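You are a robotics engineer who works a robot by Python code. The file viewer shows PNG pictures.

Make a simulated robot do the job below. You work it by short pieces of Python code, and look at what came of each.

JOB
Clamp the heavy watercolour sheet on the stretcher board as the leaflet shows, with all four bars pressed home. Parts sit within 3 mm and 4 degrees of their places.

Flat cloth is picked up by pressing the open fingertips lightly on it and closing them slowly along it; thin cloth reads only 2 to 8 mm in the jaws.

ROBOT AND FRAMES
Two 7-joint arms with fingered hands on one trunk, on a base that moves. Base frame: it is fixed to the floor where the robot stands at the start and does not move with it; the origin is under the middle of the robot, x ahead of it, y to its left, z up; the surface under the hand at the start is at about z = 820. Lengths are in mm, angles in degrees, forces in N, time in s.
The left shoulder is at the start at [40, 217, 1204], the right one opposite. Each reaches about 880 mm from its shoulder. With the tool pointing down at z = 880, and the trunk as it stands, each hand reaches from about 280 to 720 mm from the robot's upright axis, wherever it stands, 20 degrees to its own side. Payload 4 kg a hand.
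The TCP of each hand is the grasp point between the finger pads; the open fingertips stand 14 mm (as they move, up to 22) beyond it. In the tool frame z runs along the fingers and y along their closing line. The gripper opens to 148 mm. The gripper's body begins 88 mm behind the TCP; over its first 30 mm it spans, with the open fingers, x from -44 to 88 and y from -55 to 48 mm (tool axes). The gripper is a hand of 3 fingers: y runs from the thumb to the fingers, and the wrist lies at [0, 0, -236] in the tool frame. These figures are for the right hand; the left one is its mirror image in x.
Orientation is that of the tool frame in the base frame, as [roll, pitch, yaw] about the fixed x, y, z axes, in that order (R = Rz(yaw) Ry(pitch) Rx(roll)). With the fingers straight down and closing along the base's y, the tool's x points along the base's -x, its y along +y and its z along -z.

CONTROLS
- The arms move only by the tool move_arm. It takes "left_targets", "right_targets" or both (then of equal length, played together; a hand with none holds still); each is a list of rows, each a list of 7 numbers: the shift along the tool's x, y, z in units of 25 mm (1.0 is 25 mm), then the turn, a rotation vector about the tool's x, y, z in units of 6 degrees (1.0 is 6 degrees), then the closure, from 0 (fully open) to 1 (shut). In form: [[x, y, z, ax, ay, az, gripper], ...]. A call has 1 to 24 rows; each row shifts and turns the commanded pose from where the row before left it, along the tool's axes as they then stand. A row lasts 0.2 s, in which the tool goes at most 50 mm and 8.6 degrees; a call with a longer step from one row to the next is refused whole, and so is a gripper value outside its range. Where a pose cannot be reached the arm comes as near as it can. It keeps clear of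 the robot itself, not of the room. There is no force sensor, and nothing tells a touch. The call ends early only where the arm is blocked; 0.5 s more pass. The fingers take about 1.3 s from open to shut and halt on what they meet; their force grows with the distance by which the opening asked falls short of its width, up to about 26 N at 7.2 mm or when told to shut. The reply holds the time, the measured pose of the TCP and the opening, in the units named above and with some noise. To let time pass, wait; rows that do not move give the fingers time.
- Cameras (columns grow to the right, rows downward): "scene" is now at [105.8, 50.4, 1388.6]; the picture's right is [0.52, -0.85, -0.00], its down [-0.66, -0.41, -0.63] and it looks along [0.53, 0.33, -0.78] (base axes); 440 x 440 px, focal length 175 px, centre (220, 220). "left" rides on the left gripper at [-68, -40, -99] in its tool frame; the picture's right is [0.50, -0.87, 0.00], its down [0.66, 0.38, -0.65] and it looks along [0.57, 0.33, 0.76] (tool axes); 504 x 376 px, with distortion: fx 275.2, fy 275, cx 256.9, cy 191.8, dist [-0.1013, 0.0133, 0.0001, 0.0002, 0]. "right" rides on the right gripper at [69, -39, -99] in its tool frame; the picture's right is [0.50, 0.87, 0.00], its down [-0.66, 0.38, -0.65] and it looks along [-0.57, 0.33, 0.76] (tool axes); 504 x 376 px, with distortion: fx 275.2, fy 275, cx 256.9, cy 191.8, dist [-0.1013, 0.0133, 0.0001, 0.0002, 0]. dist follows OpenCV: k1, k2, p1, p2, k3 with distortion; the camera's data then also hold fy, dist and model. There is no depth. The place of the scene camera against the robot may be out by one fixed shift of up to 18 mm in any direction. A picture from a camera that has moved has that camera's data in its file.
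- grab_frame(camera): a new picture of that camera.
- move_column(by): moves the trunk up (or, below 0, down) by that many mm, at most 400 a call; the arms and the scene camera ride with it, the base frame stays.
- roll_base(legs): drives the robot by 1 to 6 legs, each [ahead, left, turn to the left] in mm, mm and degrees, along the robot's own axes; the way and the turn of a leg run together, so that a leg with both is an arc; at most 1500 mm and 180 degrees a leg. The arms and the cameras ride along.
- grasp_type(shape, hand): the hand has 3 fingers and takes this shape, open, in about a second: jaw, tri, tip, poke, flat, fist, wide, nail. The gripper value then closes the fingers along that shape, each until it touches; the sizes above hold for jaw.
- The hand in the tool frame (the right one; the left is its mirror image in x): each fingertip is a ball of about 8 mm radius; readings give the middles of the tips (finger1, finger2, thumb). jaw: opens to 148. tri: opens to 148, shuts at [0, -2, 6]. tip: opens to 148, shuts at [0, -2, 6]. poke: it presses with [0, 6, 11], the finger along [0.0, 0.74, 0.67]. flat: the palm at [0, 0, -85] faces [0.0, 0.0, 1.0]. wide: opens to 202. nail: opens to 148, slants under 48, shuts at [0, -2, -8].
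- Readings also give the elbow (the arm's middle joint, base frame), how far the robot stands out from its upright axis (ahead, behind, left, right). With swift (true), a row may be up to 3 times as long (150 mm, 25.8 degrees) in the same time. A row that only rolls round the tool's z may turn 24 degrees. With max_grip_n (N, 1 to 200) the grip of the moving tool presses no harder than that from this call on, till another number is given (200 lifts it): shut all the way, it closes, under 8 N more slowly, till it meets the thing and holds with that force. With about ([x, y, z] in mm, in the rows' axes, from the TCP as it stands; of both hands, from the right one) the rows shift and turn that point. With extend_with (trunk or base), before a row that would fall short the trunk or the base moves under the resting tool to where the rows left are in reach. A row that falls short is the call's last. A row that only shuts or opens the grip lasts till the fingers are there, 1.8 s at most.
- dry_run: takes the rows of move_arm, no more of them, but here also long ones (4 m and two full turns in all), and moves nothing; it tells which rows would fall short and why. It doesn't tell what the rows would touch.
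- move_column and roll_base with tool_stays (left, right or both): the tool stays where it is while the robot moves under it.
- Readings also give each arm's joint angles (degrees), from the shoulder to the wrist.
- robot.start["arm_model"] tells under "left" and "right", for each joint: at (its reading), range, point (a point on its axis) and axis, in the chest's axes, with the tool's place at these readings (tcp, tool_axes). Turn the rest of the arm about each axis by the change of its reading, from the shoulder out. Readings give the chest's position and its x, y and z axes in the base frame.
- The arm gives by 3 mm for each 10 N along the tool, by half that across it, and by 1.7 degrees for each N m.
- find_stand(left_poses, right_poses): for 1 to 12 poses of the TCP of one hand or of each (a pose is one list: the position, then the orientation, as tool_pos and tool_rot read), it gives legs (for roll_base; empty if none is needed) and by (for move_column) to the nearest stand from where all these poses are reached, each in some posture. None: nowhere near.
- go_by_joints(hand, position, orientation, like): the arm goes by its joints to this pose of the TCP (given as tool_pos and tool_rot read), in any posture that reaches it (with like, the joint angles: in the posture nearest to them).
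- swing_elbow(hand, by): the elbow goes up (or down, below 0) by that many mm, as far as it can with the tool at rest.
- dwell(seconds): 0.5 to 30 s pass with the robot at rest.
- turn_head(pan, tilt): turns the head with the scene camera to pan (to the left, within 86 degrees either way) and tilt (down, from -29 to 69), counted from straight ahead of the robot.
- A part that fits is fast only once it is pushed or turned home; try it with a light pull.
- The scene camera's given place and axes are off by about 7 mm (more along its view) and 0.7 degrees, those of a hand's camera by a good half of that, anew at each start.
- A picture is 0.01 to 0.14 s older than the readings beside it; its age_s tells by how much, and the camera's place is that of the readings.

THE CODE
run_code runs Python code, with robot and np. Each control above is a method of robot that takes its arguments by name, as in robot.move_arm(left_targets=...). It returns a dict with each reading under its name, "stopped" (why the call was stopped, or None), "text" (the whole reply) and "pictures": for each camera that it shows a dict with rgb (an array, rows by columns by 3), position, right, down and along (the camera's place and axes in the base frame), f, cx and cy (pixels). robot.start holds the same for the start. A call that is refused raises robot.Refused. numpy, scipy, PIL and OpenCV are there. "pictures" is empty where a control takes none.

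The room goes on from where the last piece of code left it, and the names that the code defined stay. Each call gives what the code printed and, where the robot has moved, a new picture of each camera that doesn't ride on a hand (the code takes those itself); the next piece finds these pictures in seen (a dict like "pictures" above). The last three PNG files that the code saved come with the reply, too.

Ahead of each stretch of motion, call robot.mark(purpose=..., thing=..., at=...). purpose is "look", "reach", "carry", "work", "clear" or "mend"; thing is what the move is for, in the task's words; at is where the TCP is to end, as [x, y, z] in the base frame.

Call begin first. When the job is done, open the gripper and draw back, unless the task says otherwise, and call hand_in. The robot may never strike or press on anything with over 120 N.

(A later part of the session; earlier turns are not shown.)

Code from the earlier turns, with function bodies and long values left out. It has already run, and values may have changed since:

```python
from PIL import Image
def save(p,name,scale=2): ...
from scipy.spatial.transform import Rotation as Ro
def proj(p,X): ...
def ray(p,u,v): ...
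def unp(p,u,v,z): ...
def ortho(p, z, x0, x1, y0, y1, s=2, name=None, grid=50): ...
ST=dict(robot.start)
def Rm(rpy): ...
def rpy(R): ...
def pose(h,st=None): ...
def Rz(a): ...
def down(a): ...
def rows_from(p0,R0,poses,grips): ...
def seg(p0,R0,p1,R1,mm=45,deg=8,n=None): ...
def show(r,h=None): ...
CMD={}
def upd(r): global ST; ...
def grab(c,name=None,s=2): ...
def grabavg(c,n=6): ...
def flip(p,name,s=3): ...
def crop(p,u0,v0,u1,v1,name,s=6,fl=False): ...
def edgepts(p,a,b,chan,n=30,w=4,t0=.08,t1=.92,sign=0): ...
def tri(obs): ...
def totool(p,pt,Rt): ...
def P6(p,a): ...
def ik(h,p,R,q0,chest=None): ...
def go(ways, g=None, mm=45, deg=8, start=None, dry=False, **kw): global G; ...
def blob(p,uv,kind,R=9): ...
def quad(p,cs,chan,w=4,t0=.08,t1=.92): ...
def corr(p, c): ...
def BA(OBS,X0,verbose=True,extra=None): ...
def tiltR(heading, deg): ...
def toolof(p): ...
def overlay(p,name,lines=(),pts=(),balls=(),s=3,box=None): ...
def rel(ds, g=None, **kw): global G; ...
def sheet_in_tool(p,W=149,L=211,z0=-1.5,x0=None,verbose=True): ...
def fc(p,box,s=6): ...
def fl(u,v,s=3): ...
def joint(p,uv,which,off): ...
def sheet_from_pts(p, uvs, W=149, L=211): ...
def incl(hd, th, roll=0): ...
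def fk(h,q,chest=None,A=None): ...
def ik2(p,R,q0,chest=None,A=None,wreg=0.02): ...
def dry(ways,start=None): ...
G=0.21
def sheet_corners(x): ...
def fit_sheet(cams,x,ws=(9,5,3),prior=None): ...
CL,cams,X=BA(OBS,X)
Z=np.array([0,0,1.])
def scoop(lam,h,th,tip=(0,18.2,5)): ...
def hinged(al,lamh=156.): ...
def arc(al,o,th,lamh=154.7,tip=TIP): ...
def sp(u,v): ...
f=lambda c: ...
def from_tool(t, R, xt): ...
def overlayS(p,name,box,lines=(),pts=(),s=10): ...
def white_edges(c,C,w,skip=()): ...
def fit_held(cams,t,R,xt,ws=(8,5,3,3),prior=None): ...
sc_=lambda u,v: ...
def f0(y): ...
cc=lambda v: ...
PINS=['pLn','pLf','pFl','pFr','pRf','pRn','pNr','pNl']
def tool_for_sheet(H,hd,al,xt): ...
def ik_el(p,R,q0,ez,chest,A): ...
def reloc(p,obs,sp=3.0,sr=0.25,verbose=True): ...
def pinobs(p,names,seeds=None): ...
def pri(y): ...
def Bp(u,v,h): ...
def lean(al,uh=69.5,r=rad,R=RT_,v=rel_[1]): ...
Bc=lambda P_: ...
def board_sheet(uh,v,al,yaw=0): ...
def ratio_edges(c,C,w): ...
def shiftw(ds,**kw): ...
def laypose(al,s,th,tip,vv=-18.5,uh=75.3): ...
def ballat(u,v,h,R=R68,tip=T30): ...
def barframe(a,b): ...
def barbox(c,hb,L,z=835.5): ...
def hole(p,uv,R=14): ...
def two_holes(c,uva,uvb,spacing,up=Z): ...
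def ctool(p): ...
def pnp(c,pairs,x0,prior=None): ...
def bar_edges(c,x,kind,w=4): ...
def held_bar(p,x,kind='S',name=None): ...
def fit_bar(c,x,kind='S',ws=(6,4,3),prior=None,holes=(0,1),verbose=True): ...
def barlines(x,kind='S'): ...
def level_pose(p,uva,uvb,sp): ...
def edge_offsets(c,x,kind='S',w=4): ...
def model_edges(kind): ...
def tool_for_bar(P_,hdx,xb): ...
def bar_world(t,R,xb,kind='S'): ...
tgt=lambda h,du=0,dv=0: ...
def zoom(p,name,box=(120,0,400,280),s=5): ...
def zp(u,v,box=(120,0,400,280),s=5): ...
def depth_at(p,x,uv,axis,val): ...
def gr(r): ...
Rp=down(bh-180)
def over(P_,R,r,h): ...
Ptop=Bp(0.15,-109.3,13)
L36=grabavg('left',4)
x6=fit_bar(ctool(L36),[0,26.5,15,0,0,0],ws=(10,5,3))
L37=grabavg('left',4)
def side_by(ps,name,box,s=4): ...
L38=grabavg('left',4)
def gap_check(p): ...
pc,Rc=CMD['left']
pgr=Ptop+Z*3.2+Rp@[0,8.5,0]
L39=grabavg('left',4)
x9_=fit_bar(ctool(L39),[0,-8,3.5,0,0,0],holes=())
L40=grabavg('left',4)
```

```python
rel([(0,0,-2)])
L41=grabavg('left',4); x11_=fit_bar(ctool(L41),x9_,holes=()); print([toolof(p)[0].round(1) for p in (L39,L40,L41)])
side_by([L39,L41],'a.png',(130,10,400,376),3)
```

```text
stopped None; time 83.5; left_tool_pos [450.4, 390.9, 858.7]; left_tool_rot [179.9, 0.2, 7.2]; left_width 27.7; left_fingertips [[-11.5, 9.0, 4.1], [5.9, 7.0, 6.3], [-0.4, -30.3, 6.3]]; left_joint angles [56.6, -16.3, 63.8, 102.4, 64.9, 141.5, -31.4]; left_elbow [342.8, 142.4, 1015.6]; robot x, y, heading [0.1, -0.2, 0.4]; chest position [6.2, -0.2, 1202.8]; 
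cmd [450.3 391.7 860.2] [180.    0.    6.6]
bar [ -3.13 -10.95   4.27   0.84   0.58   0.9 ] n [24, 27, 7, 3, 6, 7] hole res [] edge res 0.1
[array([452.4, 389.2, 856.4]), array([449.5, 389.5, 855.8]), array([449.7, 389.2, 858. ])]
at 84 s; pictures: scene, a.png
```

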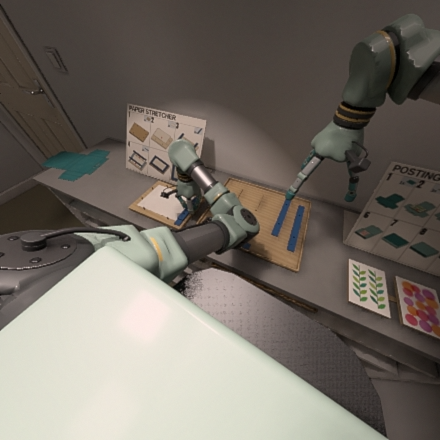

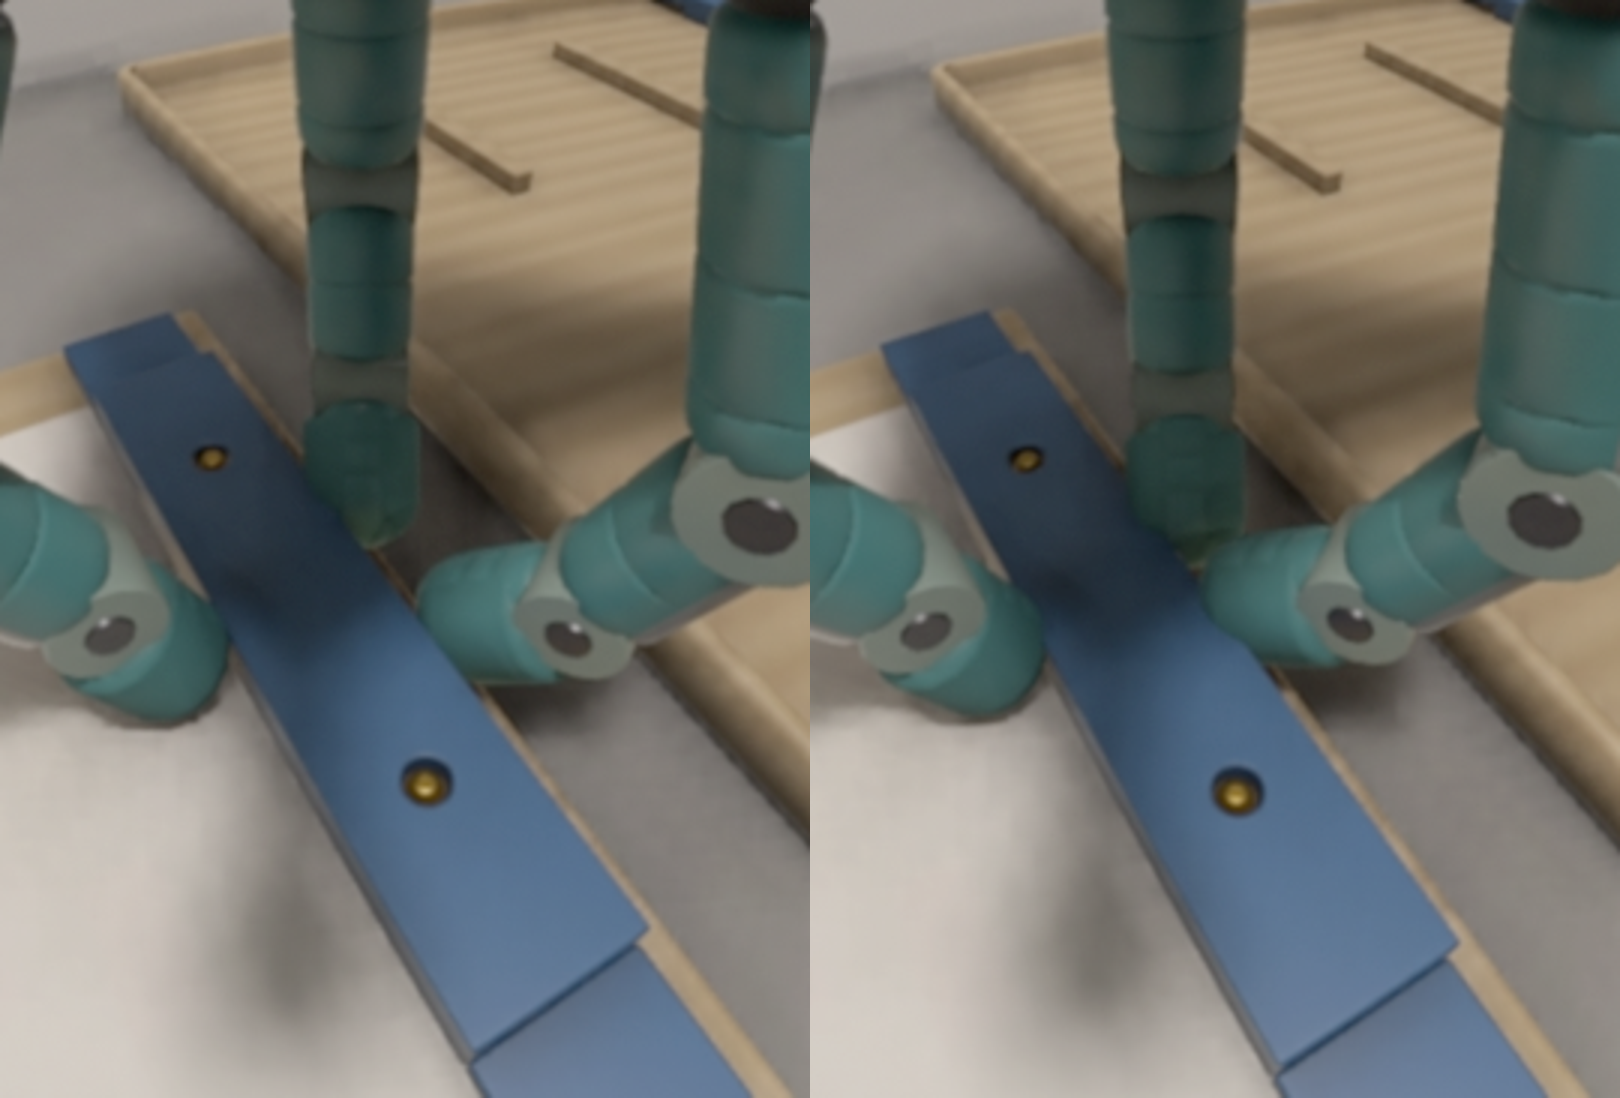

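```python
robot.mark(purpose='clear',thing='short bar',at=(pgr+Z*70).tolist())
rel([(0,0,4.5),(0,0,0,gr(36))])
pc,Rc=CMD['left']
go([(pc+12*Z,Rc,gr(36)),(pc+[-8,-5,70],Rz(18)@Rc,gr(34))],start=(pc,Rc),mm=30)
L42=grabavg('left',4); c42=corr(L42,CL)
overlay(c42,'a.png',pts=[X[n] for n in PINS+['cFR','cNR']])
robot.mark(purpose='reach',thing='second short bar',at=[432,204,850])
r=upd(robot.roll_base(legs=[[0,0,-30]])); show(r,'left')
L43=grabavg('left',4); c43=corr(L43,CL)
overlay(c43,'b.png',pts=[X[n] for n in ['S2l','S2r','L1n','L1f','L2n','L2f']])
```

```text
stopped None; time 85.1; left_tool_pos [451.9, 390.8, 856.9]; left_tool_rot [-179.9, 0.1, 7.3]; left_width 54.8; left_fingertips [[-30.2, 17.4, 5.9], [31.1, 19.7, 6.1], [0.4, -35.4, 5.7]]; left_joint angles [55.2, -15.8, 62.5, 102.0, 65.3, 142.9, -31.4]; left_elbow [342.3, 143.1, 1011.6]; robot x, y, heading [0.2, -0.2, 0.4]; chest position [6.0, 0.2, 1203.3]; 
cmd [450.3 391.7 855.7] [180.    0.    6.6]
stopped None; time 86.5; left_tool_pos [442.9, 387.0, 926.8]; left_tool_rot [180.0, -0.1, 25.2]; left_width 50.9; left_fingertips [[-28.2, 17.5, 6.0], [30.1, 17.1, 6.6], [0.0, -34.5, 5.3]]; left_joint angles [65.6, -18.0, 65.1, 107.5, 50.2, 146.0, -24.4]; left_elbow [367.1, 132.4, 1069.8]; robot x, y, heading [0.2, -0.2, 0.4]; chest position [6.0, 0.0, 1203.3]; 
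stopped None; time 88.5; left_tool_pos [578.4, 111.9, 927.0]; left_tool_rot [-179.9, -0.1, -5.0]; left_width 50.9; left_fingertips [[-28.2, 17.5, 6.0], [30.1, 17.1, 6.6], [0.0, -34.5, 5.3]]; left_joint angles [65.6, -18.0, 65.0, 107.4, 50.2, 146.0, -24.3]; left_elbow [386.0, -70.7, 1071.2]; robot x, y, heading [2.2, 0.6, -29.7]; chest position [5.7, -2.9, 1203.0];
at 89 s; pictures: scene, a.png, b.png
```

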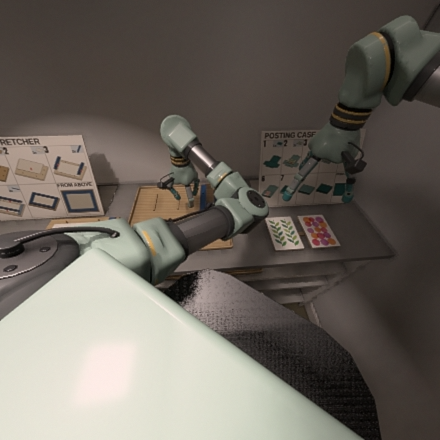

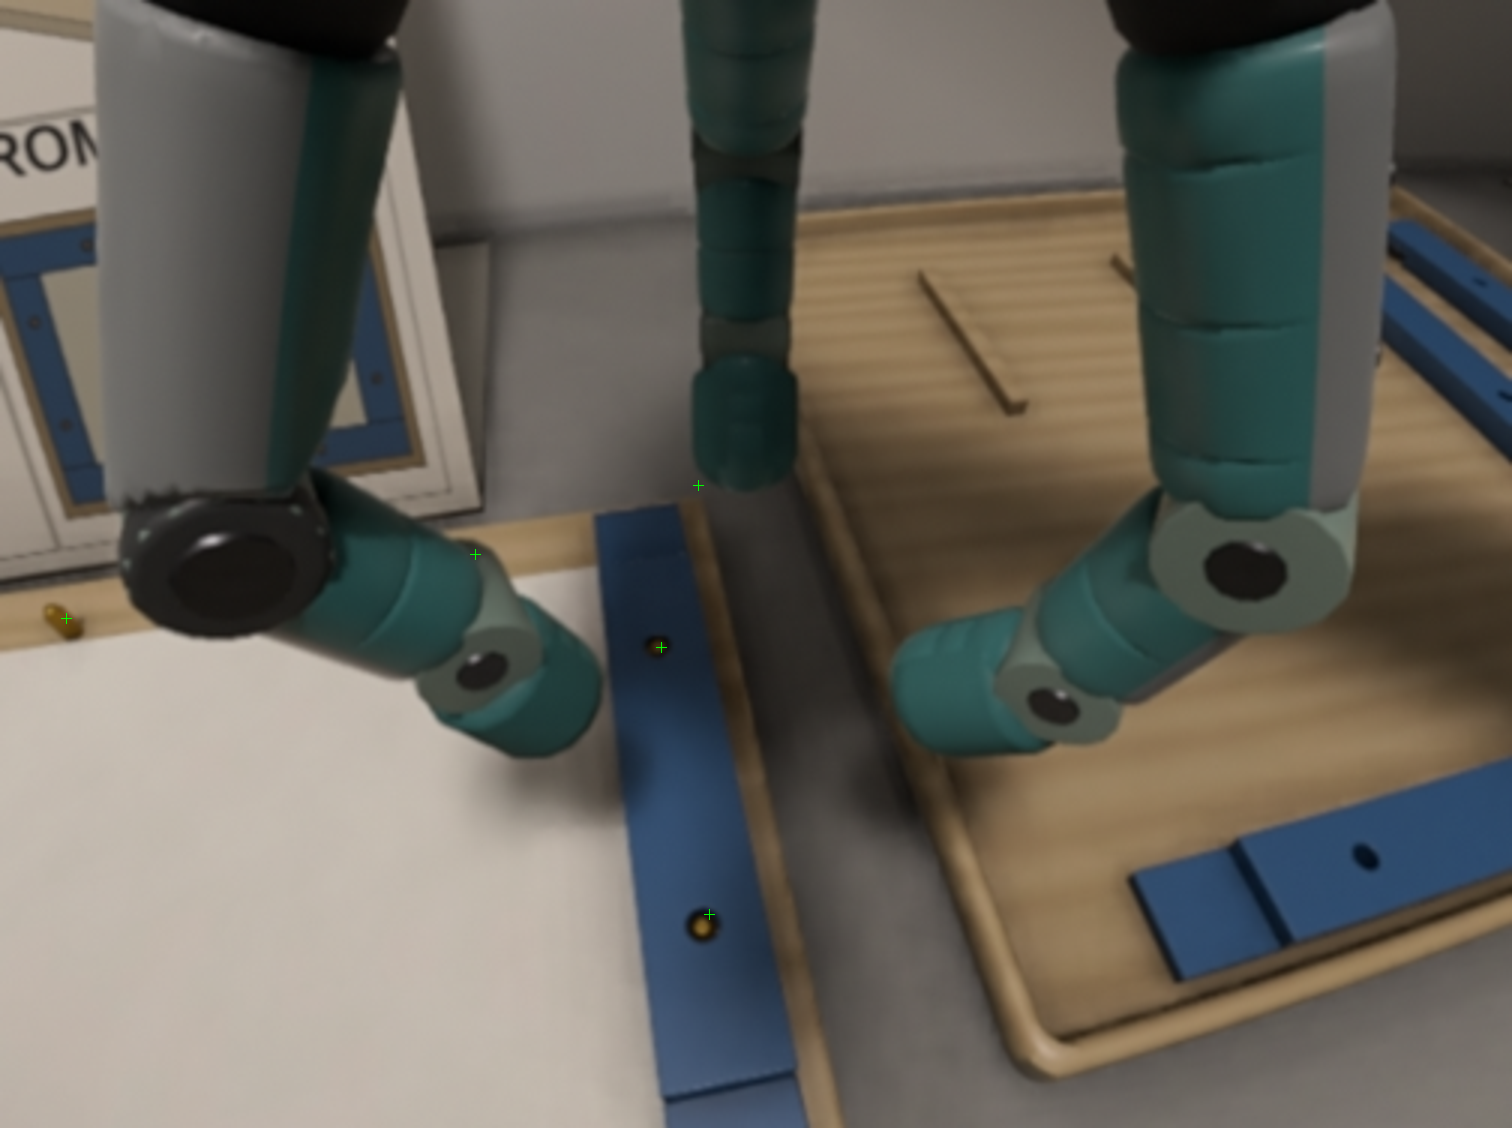

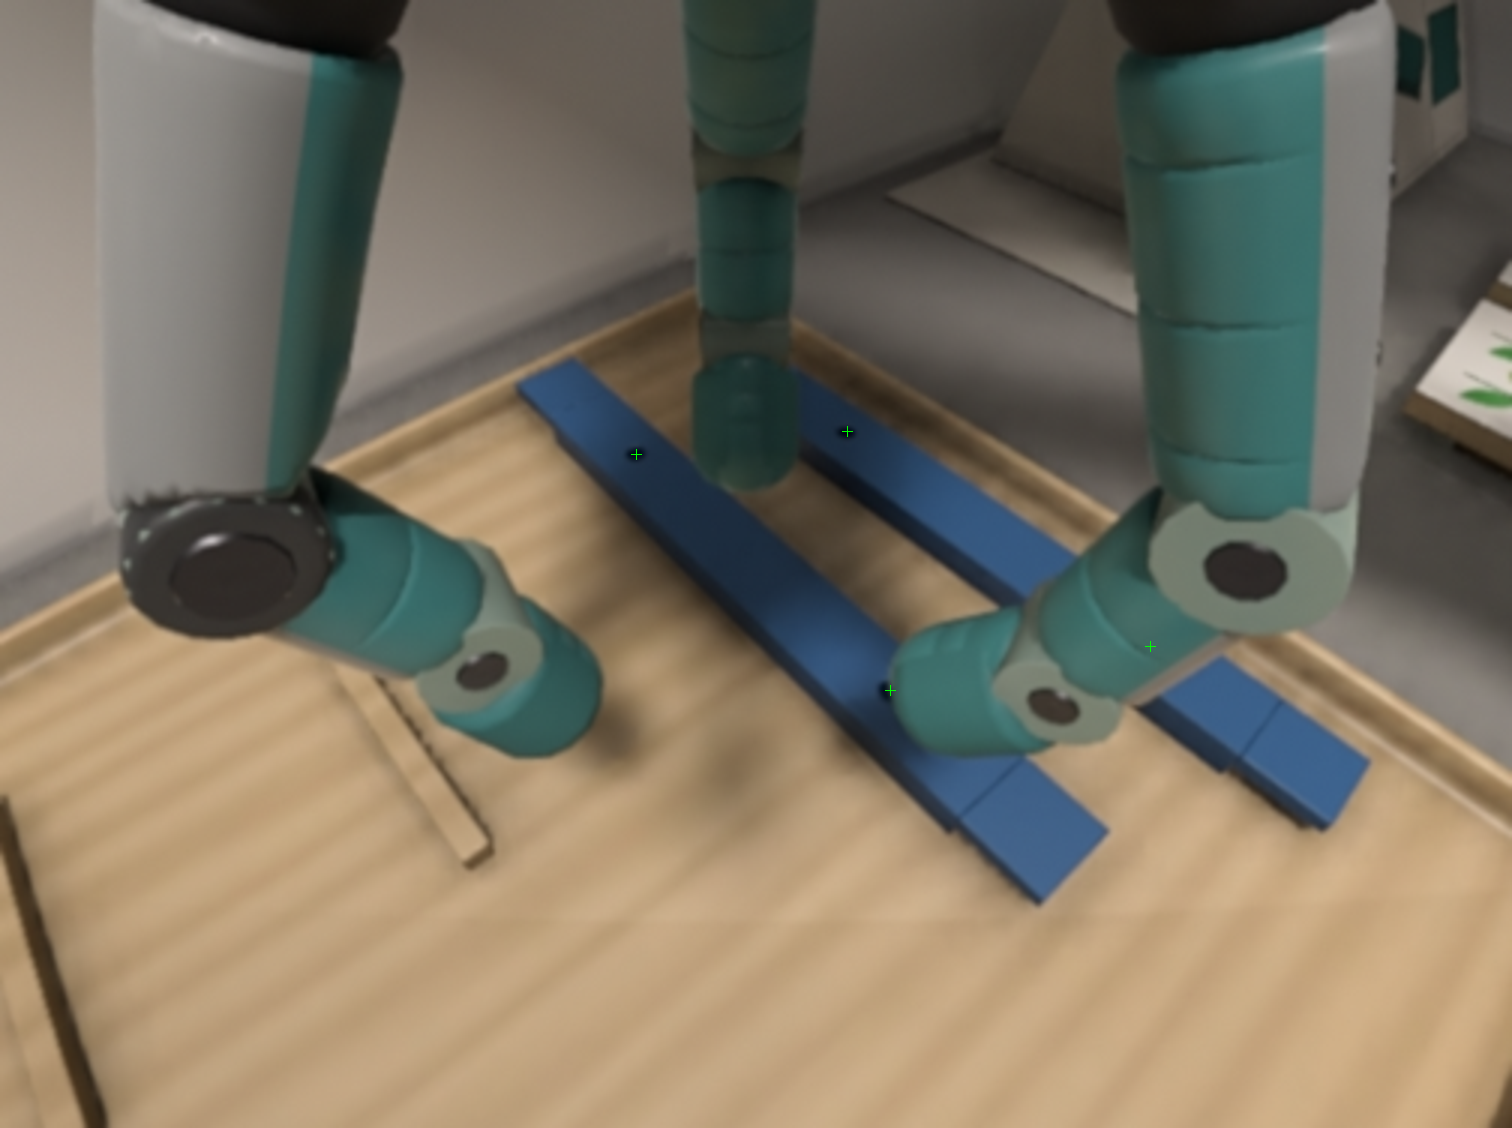

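```python
c,hb=barframe('S2l','S2r'); print(c,hb)   # tool x points to the right
Rb=down(hb-180+180) if False else down(hb+180-180)
Rb=down(hb-180); print(Rb[:,0],Rb[:,1])
Rb=down(hb); print(Rb[:,0],Rb[:,1])
pg=np.array([c[0],c[1],838.0])+Rb@[0,18,0]
w=[(pg+[25,-8,62],Rb),(pg+[0,0,32],Rb)]
st=toolof(L43)
dry(w+[(pg,Rb),(pg+[0,0,60],Rb)],start=st)
```

```text
[416.60671459 202.35766258 835.51063075] -83.11567512498495
[ 0.11986523 -0.99279017  0.        ] [-0.99279017 -0.11986523  0.        ]
[-0.11986523  0.99279017  0.        ] [0.99279017 0.11986523 0.        ]
every row is in reach
left fingertips at the last pose, as now bent (base frame): [[455.0, 178.0, 892.0], [448.0, 237.0, 892.0], [401.0, 201.0, 892.0]]
at 89 s; pictures: scene
```

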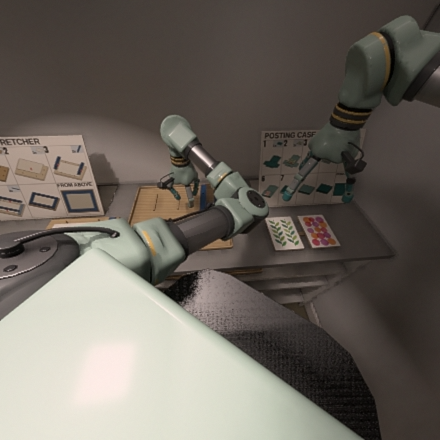

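```python
go(w,start=st,mm=35)
L44=grabavg('left',4); t,R=toolof(L44)
x44=fit_bar(ctool(L44),[0,-18,34,0,0,0],ws=(10,5,3),prior=lambda y:(y[3:5]-Ro.from_matrix(R.T@down(hb)).as_rotvec(degrees=True)[:2])*3)
overlay(ctool(L44),'a.png',lines=barlines(x44),balls=[(np.array(f),8) for f in ST['left_fingertips']])
```

```text
stopped None; time 92.1; left_tool_pos [434.6, 206.0, 869.7]; left_tool_rot [179.8, 0.1, 97.1]; left_width 50.9; left_fingertips [[-28.2, 17.5, 6.0], [30.1, 17.1, 6.6], [0.0, -34.5, 5.3]]; left_joint angles [58.6, -16.7, 81.5, 136.7, 56.6, 143.2, 47.2]; left_elbow [372.8, -53.5, 1021.6]; robot x, y, heading [2.2, 0.6, -29.7]; chest position [4.7, -2.2, 1203.8]; 
bar [  0.46 -17.21  32.46   0.32   0.11   0.5 ] n [41, 29, 7, 2, 6, 6] hole res [[-0.05, -0.53], [0.13, -0.1]] edge res 0.08
at 92 s; pictures: scene, a.png
```

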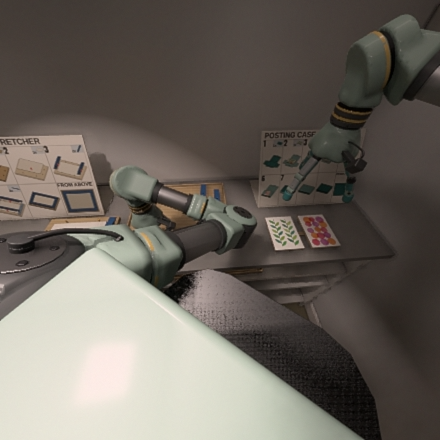

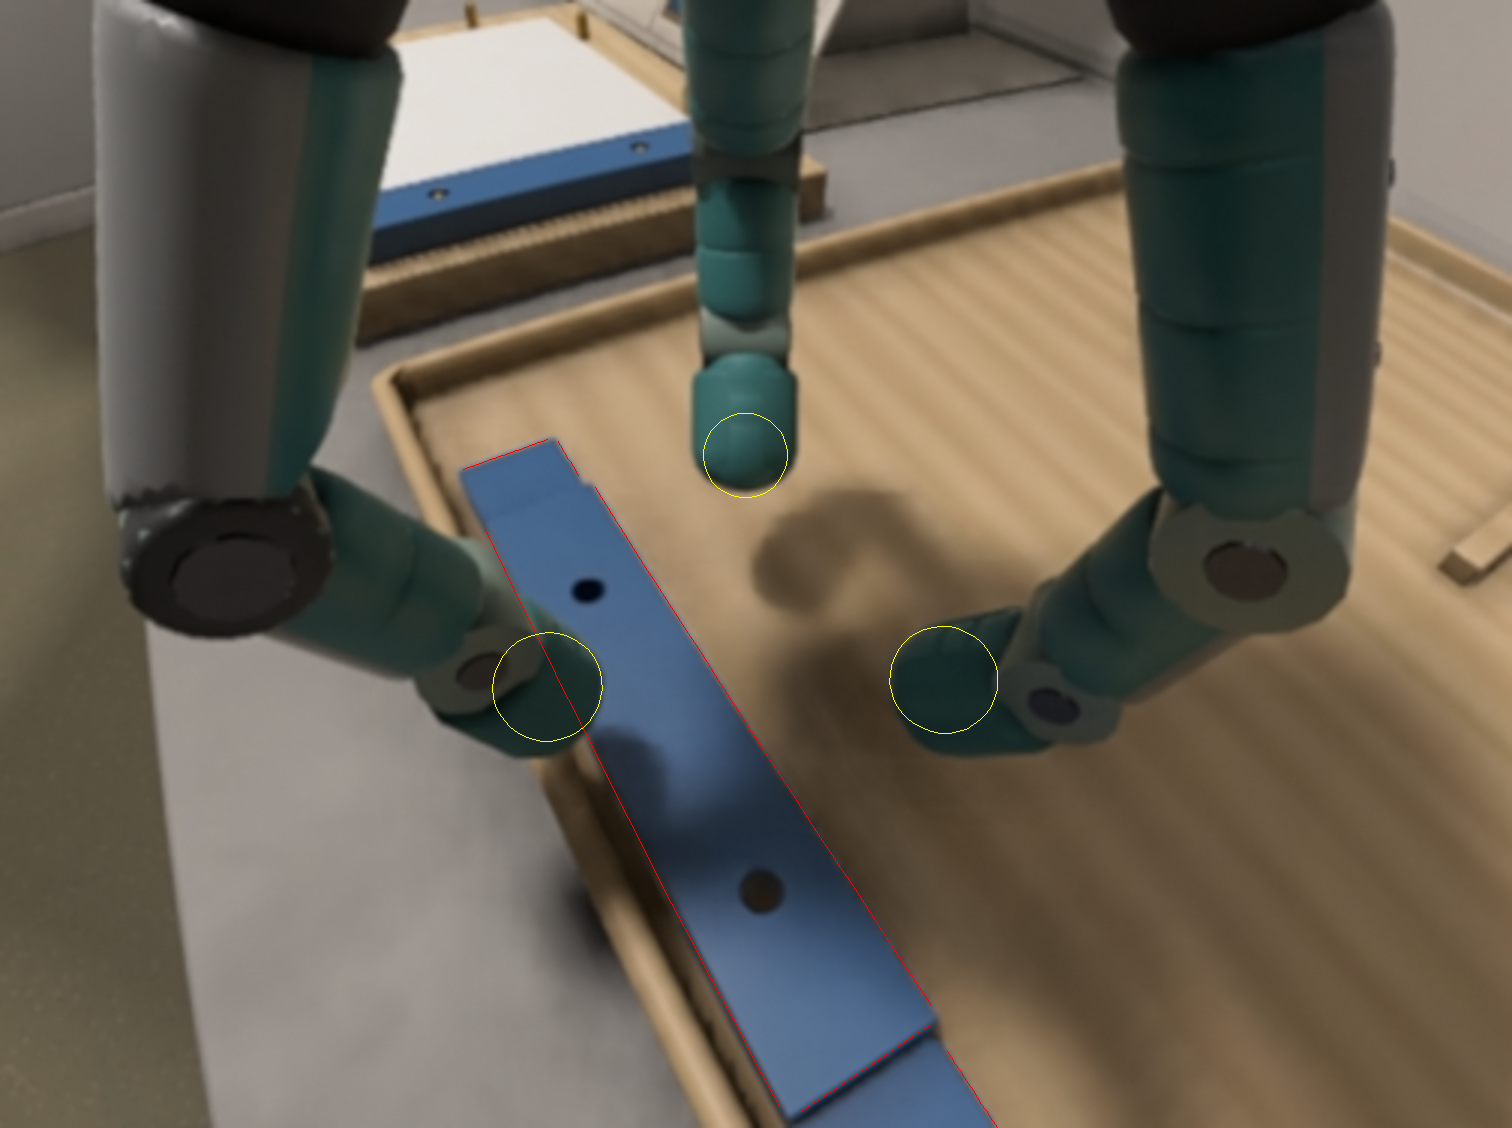

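```python
robot.mark(purpose='work',thing='second short bar',at=[452,207,849])
rel([(0.4,2.2,10),(0,0,7),(0,0,3),(0,0,1.3),(0,4,0.3),(0,6,0),(0,6,0)])
L45=grabavg('left',4); t,R=toolof(L45)
lvl=lambda R,hb: (lambda y:(y[3:5]-Ro.from_matrix(R.T@down(hb)).as_rotvec(degrees=True)[:2])*3)
x45=fit_bar(ctool(L45),[0,-19.5,12,0,0,0],ws=(14,8,4,3),prior=lvl(R,hb))
overlay(ctool(L45),'a.png',lines=barlines(x45),balls=[(np.array(f),8) for f in ST['left_fingertips']])
```

```text
stopped None; time 93.9; left_tool_pos [450.9, 207.9, 850.2]; left_tool_rot [-179.8, 0.0, 97.0]; left_width 52.6; left_fingertips [[-28.2, 17.5, 6.0], [30.1, 17.1, 6.6], [-0.7, -35.8, 6.0]]; left_joint angles [54.3, -15.9, 79.5, 131.3, 59.5, 145.1, 52.2]; left_elbow [364.7, -37.5, 996.1]; robot x, y, heading [2.1, 0.6, -29.7]; chest position [5.0, -2.1, 1203.9]; 
cmd [452.5 207.1 848.4] [180.    0.   96.9]
bar [  0.17 -20.55  12.89   0.04   0.03   0.6 ] n [41, 30, 7, 2, 6, 6] hole res [[-0.07, -0.26], [0.09, -0.21]] edge res 0.1
at 94 s; pictures: scene, a.png
```

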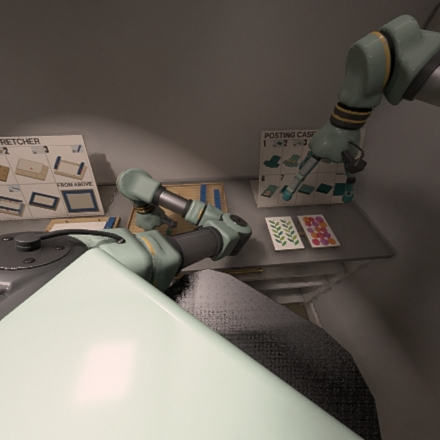

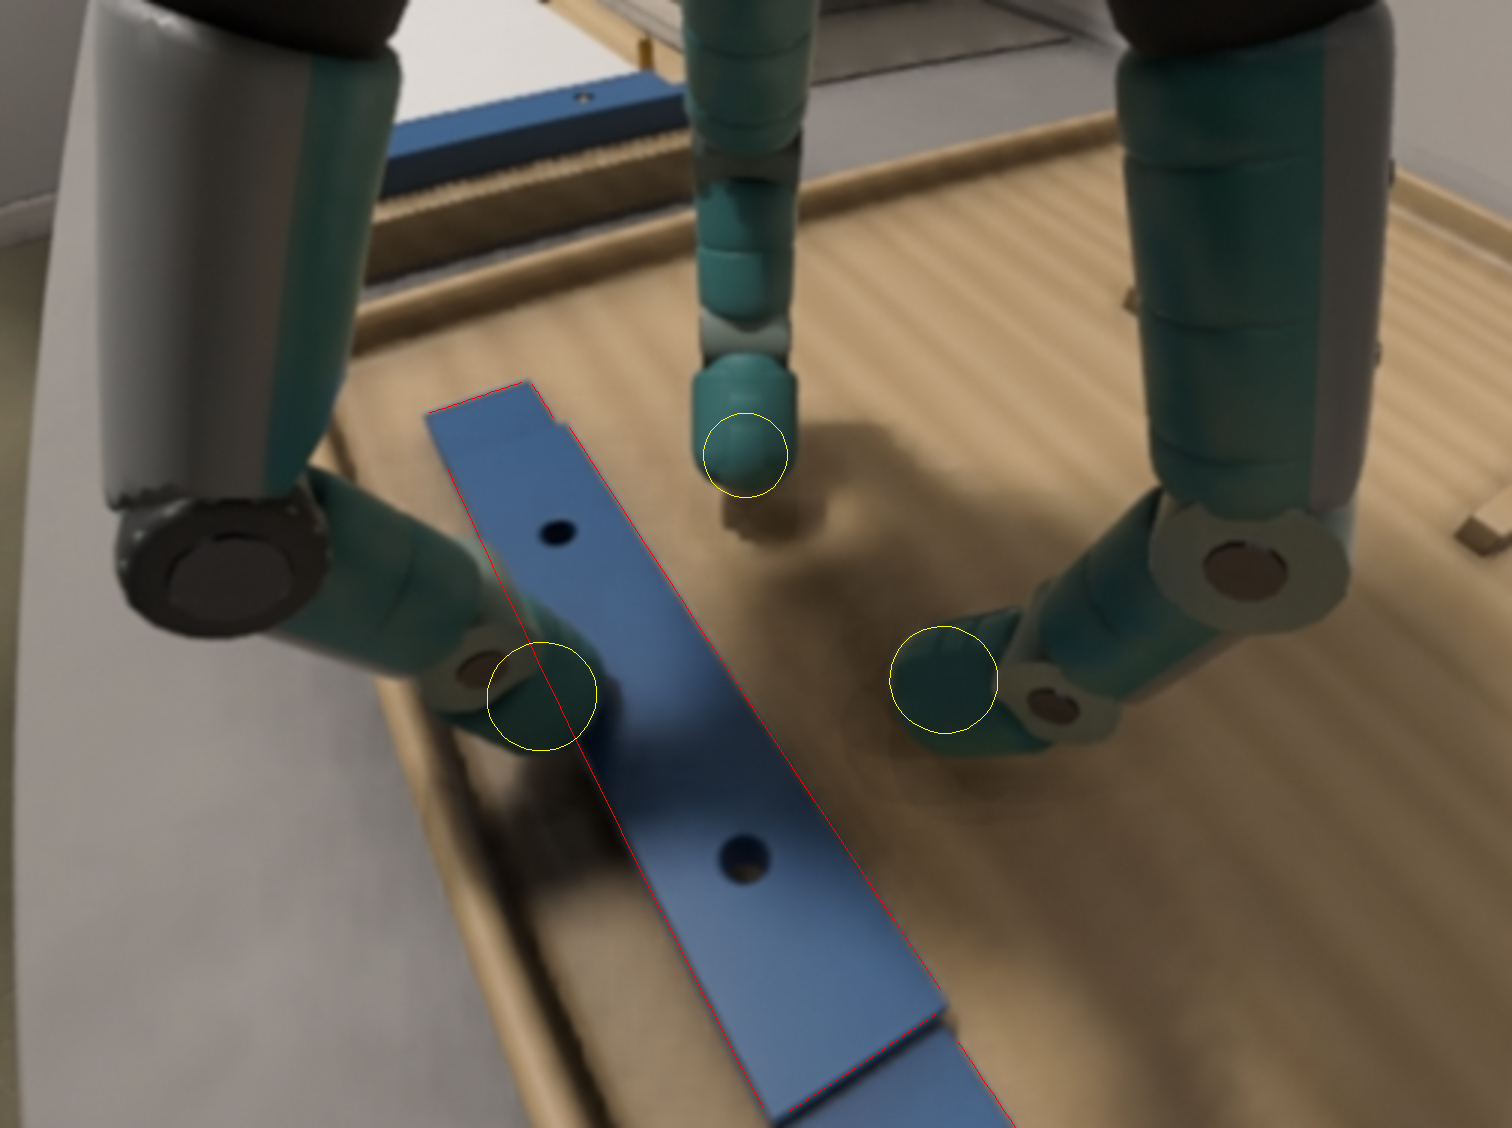

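```python
robot.mark(purpose='reach',thing='second short bar',at=[444,206,839])
rel([(0,-0.5,-3.3),(0,-4,0),(0,-3.8,1.5),(0,0,6),(0,0,3.5),(0,0,1.3),(0,0,0,1.0),(0,0,0)],max_grip_n=9)
robot.mark(purpose='carry',thing='second short bar',at=Bp(0,102,16).tolist())
rel([(0,0,-6),(0,0,-12),(0,0,-18)])
L46=grabavg('left',4); xb=fit_bar(ctool(L46),[0,-10,2.5,0,0,0],ws=(12,6,4,3))
overlay(ctool(L46),'a.png',lines=barlines(xb),balls=[(np.array(f),8) for f in ST['left_fingertips']])
```

```text
stopped None; time 96.9; left_tool_pos [445.2, 207.3, 840.3]; left_tool_rot [179.8, -0.1, 97.1]; left_width 34.5; left_fingertips [[-22.8, 12.9, 5.6], [20.8, 12.2, 5.2], [0.9, -27.0, 7.1]]; left_joint angles [52.3, -16.7, 79.8, 132.3, 61.5, 145.8, 52.2]; left_elbow [353.5, -40.8, 988.1]; robot x, y, heading [2.2, 0.7, -29.7]; chest position [5.4, -1.9, 1203.9]; 
cmd [444.3 206.1 839.4] [180.    0.   96.9]
stopped None; time 98.1; left_tool_pos [443.8, 205.4, 875.4]; left_tool_rot [179.8, 0.0, 97.1]; left_width 30.6; left_fingertips [[-14.7, 10.1, 3.2], [13.4, 11.6, 4.4], [0.5, -26.2, 5.6]]; left_joint angles [59.6, -16.1, 80.3, 135.1, 55.3, 143.3, 48.0]; left_elbow [376.8, -49.9, 1025.5]; robot x, y, heading [2.2, 0.6, -29.7]; chest position [5.3, -2.4, 1203.7]; 
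cmd [444.3 206.1 875.4] [180.    0.   96.9]
bar [-3.92 -7.38  5.35  2.73 13.78  3.46] n [29, 22, 7, 3, 6, 7] hole res [[0.21, -0.88], [1.1, -0.07]] edge res 0.19
at 98 s; pictures: scene, a.png
```

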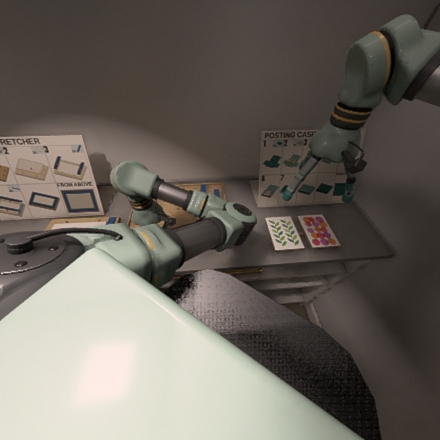

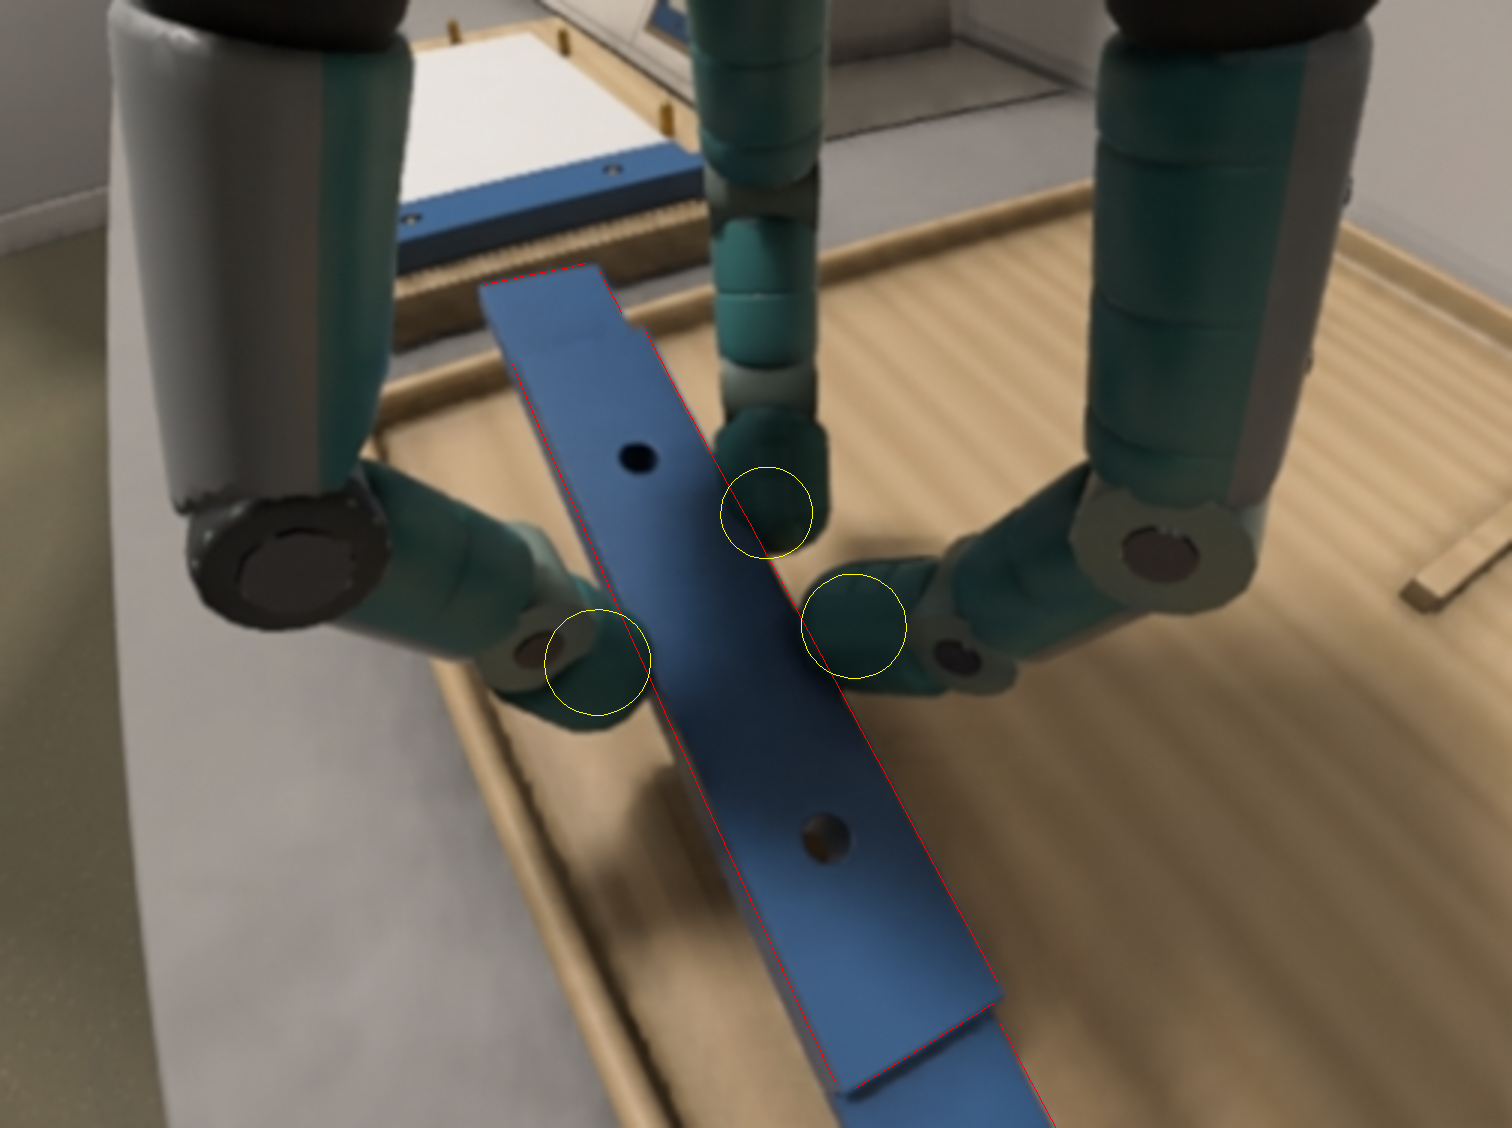

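```python
robot.mark(purpose='mend',thing='second short bar',at=[446,206,839])
rel([(0,1,-0+12),(0,1,10),(0,0,7),(0,0,4.5),(0,0,0,gr(33))])
L47=grabavg('left',4); t,R=toolof(L47); x47=fit_bar(ctool(L47),[-2,-8,4.5,0,0,2],ws=(12,6,4,3),prior=lvl(R,hb))
overlay(ctool(L47),'a.png',lines=barlines(x47),balls=[(np.array(f),8) for f in ST['left_fingertips']])
```

```text
stopped None; time 100.3; left_tool_pos [445.8, 206.5, 840.1]; left_tool_rot [179.9, 0.0, 97.0]; left_width 48.3; left_fingertips [[-28.3, 15.7, 6.5], [27.4, 16.2, 6.0], [0.9, -33.0, 6.4]]; left_joint angles [52.3, -16.7, 79.5, 132.0, 61.1, 146.0, 52.3]; left_elbow [353.6, -40.6, 992.2]; robot x, y, heading [2.2, 0.6, -29.7]; chest position [5.2, -2.3, 1203.7]; 
cmd [446.2 206.3 841.9] [180.    0.   96.9]
bar [-2.62 -8.55  4.18  0.31  0.08  2.2 ] n [38, 41, 7, 3, 6, 7] hole res [[-0.13, -0.65], [0.23, -0.24]] edge res 0.15
at 100 s; pictures: scene, a.png
```

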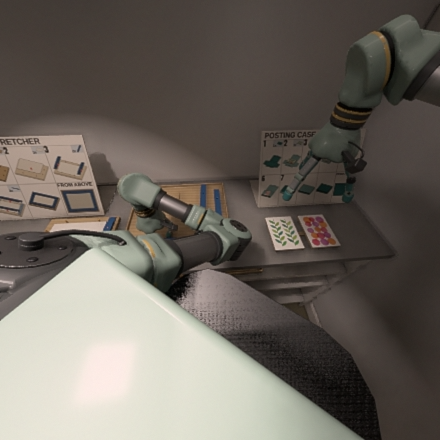

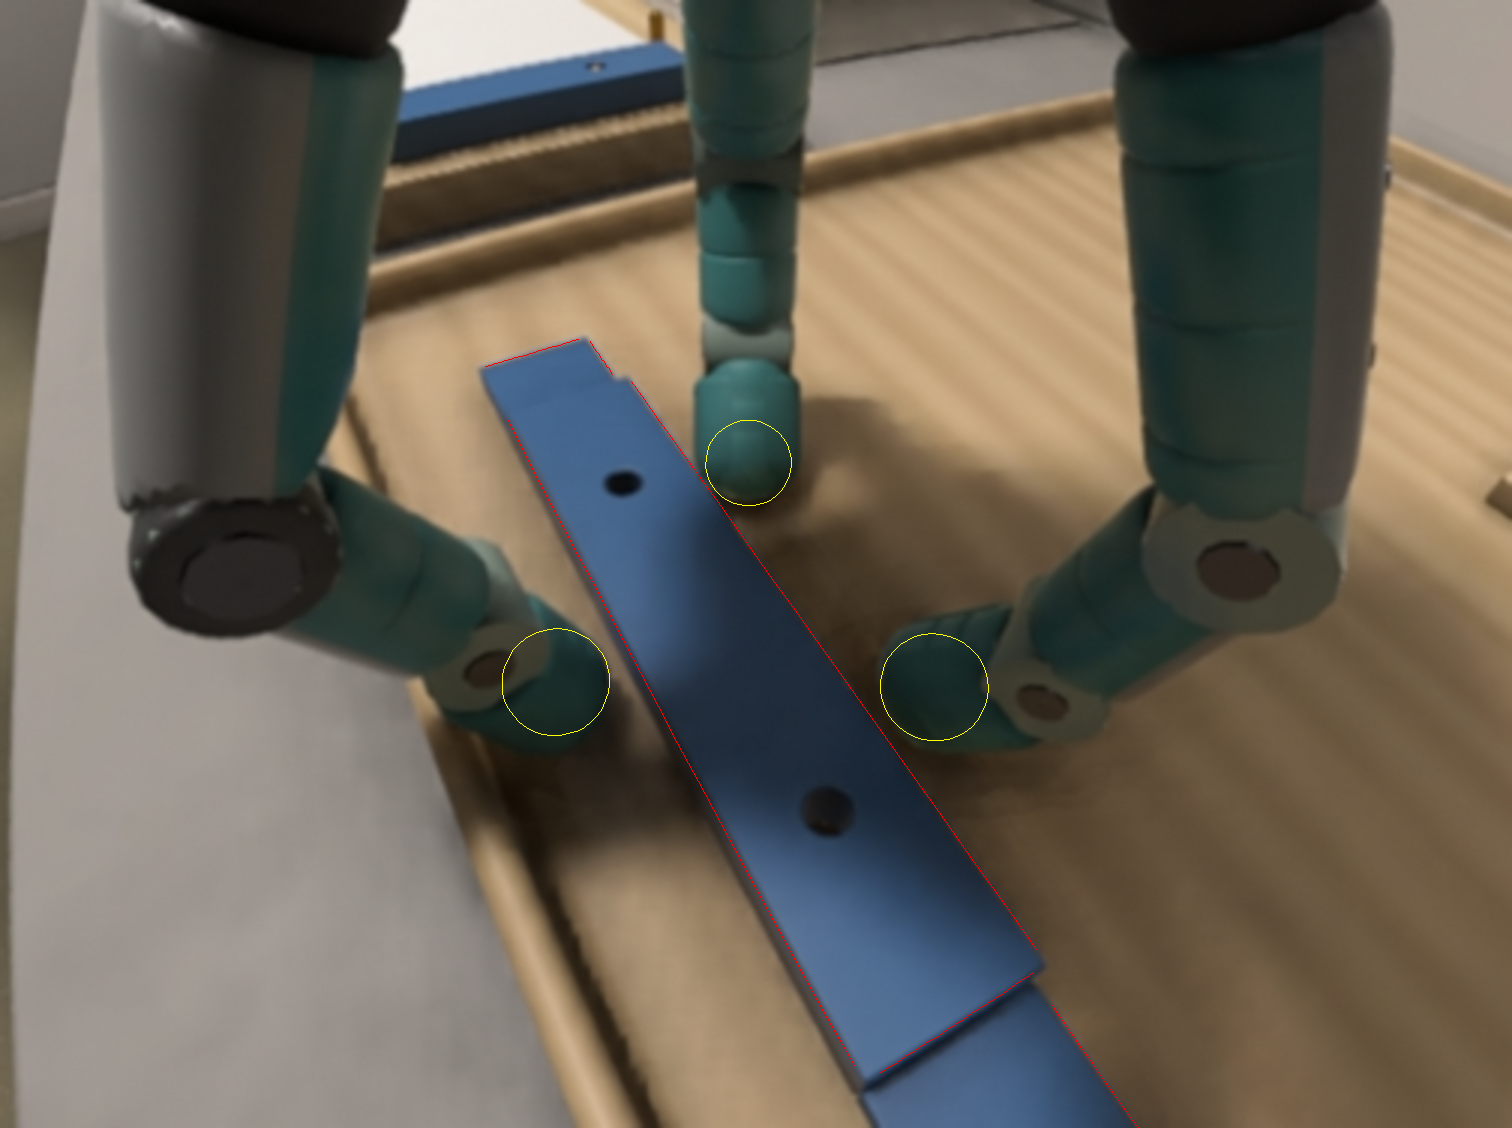

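```python
import inspect
print(CMD['left'], G)
p=grabavg('left',3)
flip(p,'a.png')
print(toolof(p))
```

```text
<lambda> (R, hb)
(array([446.24319464, 206.33874912, 841.9       ]), array([[-0.11986523,  0.99279017,  0.        ],
       [ 0.99279017,  0.11986523,  0.        ],
       [ 0.        ,  0.        , -1.        ]])) 0.7524752475247525
(array([446.00909566, 206.08281714, 840.58601704]), array([[-0.12258251,  0.99245395,  0.00294756],
       [ 0.9924567 ,  0.12258715, -0.00144862],
       [-0.00179902,  0.00274775, -0.99999461]]))
at 100 s; pictures: a.png
```

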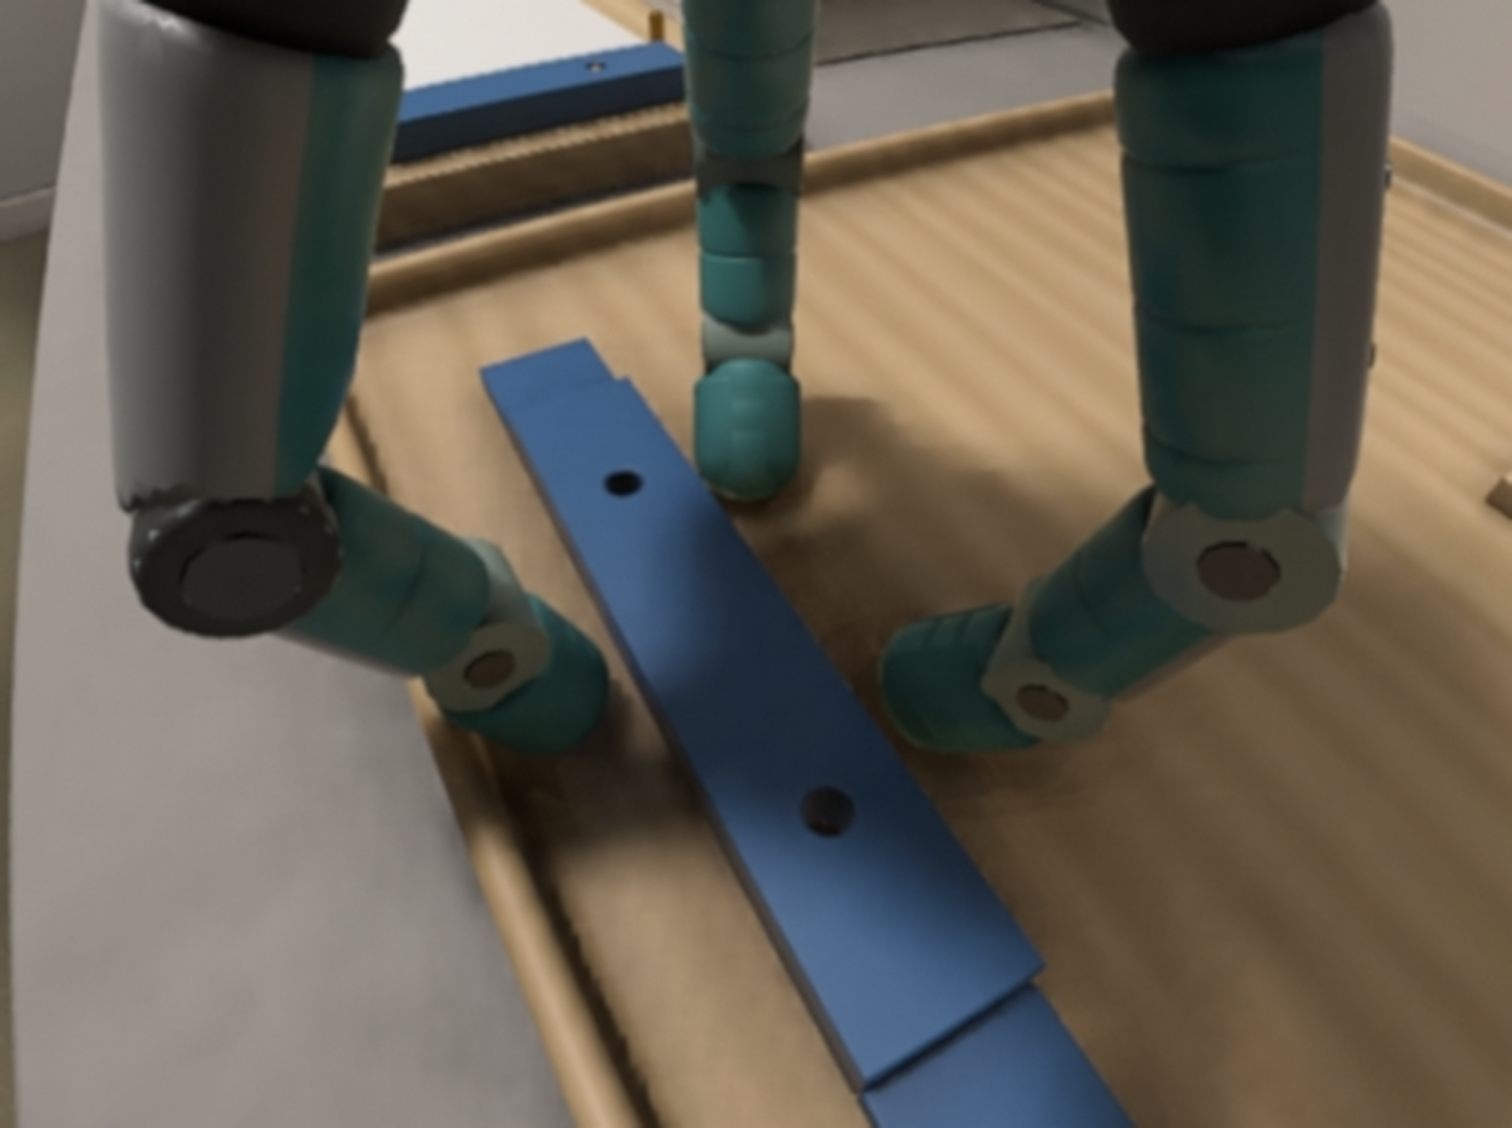

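```python
x48=fit_bar(ctool(p),x47)
print(x47,x48)
```

```text
bar [-2.69 -8.58  3.73  1.93 -0.15  2.32] n [38, 41, 7, 3, 6, 7] hole res [[-0.17, -0.27], [0.15, 0.09]] edge res 0.08
[-2.61840607 -8.55467681  4.17564831  0.30843706  0.08069154  2.20420012] [-2.69468905 -8.57867974  3.73226616  1.93117495 -0.1507093   2.31661685]
at 100 s; pictures: none, as the robot has not moved
```

```python
robot.mark(purpose='reach',thing='second short bar',at=[445,204,839])
r=rel([(-2.6,-1.3,2.2,0,0,2.2)])
r=rel([(0,0,0,1.0),(0,0,0),(0,0,0),(0,0,0),(0,0,0)],max_grip_n=9)
print(r['text'])
p=grabavg('left',3); flip(p,'a.png')
x49=fit_bar(ctool(p),[0,-7,2,0,0,0])
```

```text
stopped None; time 100.9; left_tool_pos [444.5, 204.7, 839.7]; left_tool_rot [179.9, 0.0, 95.1]; left_width 49.2; left_fingertips [[-28.2, 16.7, 6.1], [28.8, 16.5, 5.7], [0.9, -33.0, 6.4]]; left_joint angles [52.2, -17.2, 79.4, 132.1, 61.5, 145.6, 51.0]; left_elbow [351.6, -43.4, 991.7]; robot x, y, heading [2.2, 0.7, -29.7]; chest position [4.9, -2.3, 1203.7]; 
cmd [445.3 203.6 839.7] [180.    0.   94.7]
stopped None; time 102.5; left_tool_pos [444.3, 204.2, 839.2]; left_tool_rot [179.9, -0.1, 95.0]; left_width 32.5; left_fingertips [[-15.5, 11.4, 4.0], [15.3, 12.1, 4.6], [0.3, -24.1, 6.2]]; left_joint angles [52.2, -17.2, 79.5, 132.0, 61.5, 145.6, 50.8]; left_elbow [348.2, -41.0, 991.9]; robot x, y, heading [2.2, 0.6, -29.7]; chest position [4.9, -2.3, 1203.7]; 
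cmd [445.3 203.6 839.7] [180.    0.   94.7]
time: 102.5
left_tool_pos: [444.3, 204.2, 839.2]
left_tool_rot: [179.9, -0.1, 95.0]
left_width: 32.5
left_shape: wide
left_fingertips: [[-15.5, 11.4, 4.0], [15.3, 12.1, 4.6], [0.3, -24.1, 6.2]]
left_joint angles: [52.2, -17.2, 79.5, 132.0, 61.5, 145.6, 50.8]
left_elbow: [348.2, -41.0, 991.9]
right_tool_pos: [459.7, -246.9, 1095.1]
right_tool_rot: [-179.8, -0.1, 150.2]
right_width: 148.0
right_shape: jaw
right_fingertips: [[70.9, 41.3, 5.3], [-71.1, 40.7, 5.8], [-0.6, -81.7, 5.9]]
right_joint angles: [105.8, 7.6, -91.1, 76.7, -113.8, 116.0, 120.8]
right_elbow: [224.0, -399.6, 1302.4]
left joints allow a turn about the tool's z of: [230.0, -130.0]
trunk travel left (down, up): [-376.0, 130.0]
robot x, y, heading: [2.2, 0.6, -29.7]
stands out: [604.0, 276.0, 462.0, 298.0]
chest position: [4.9, -2.3, 1203.7]
chest axes: [[0.8676, -0.4973, -0.0044], [0.4973, 0.8676, -0.0005], [0.004, -0.0017, 1.0]]
head pan, tilt: [31.6, 50.8]
bar [-1.68 -5.78  2.21 -0.28  0.02  0.02] n [26, 31, 7, 5, 6, 7] hole res [[-0.05, -0.24], [0.13, 0.01]] edge res 0.08
at 103 s; pictures: scene, a.png
```

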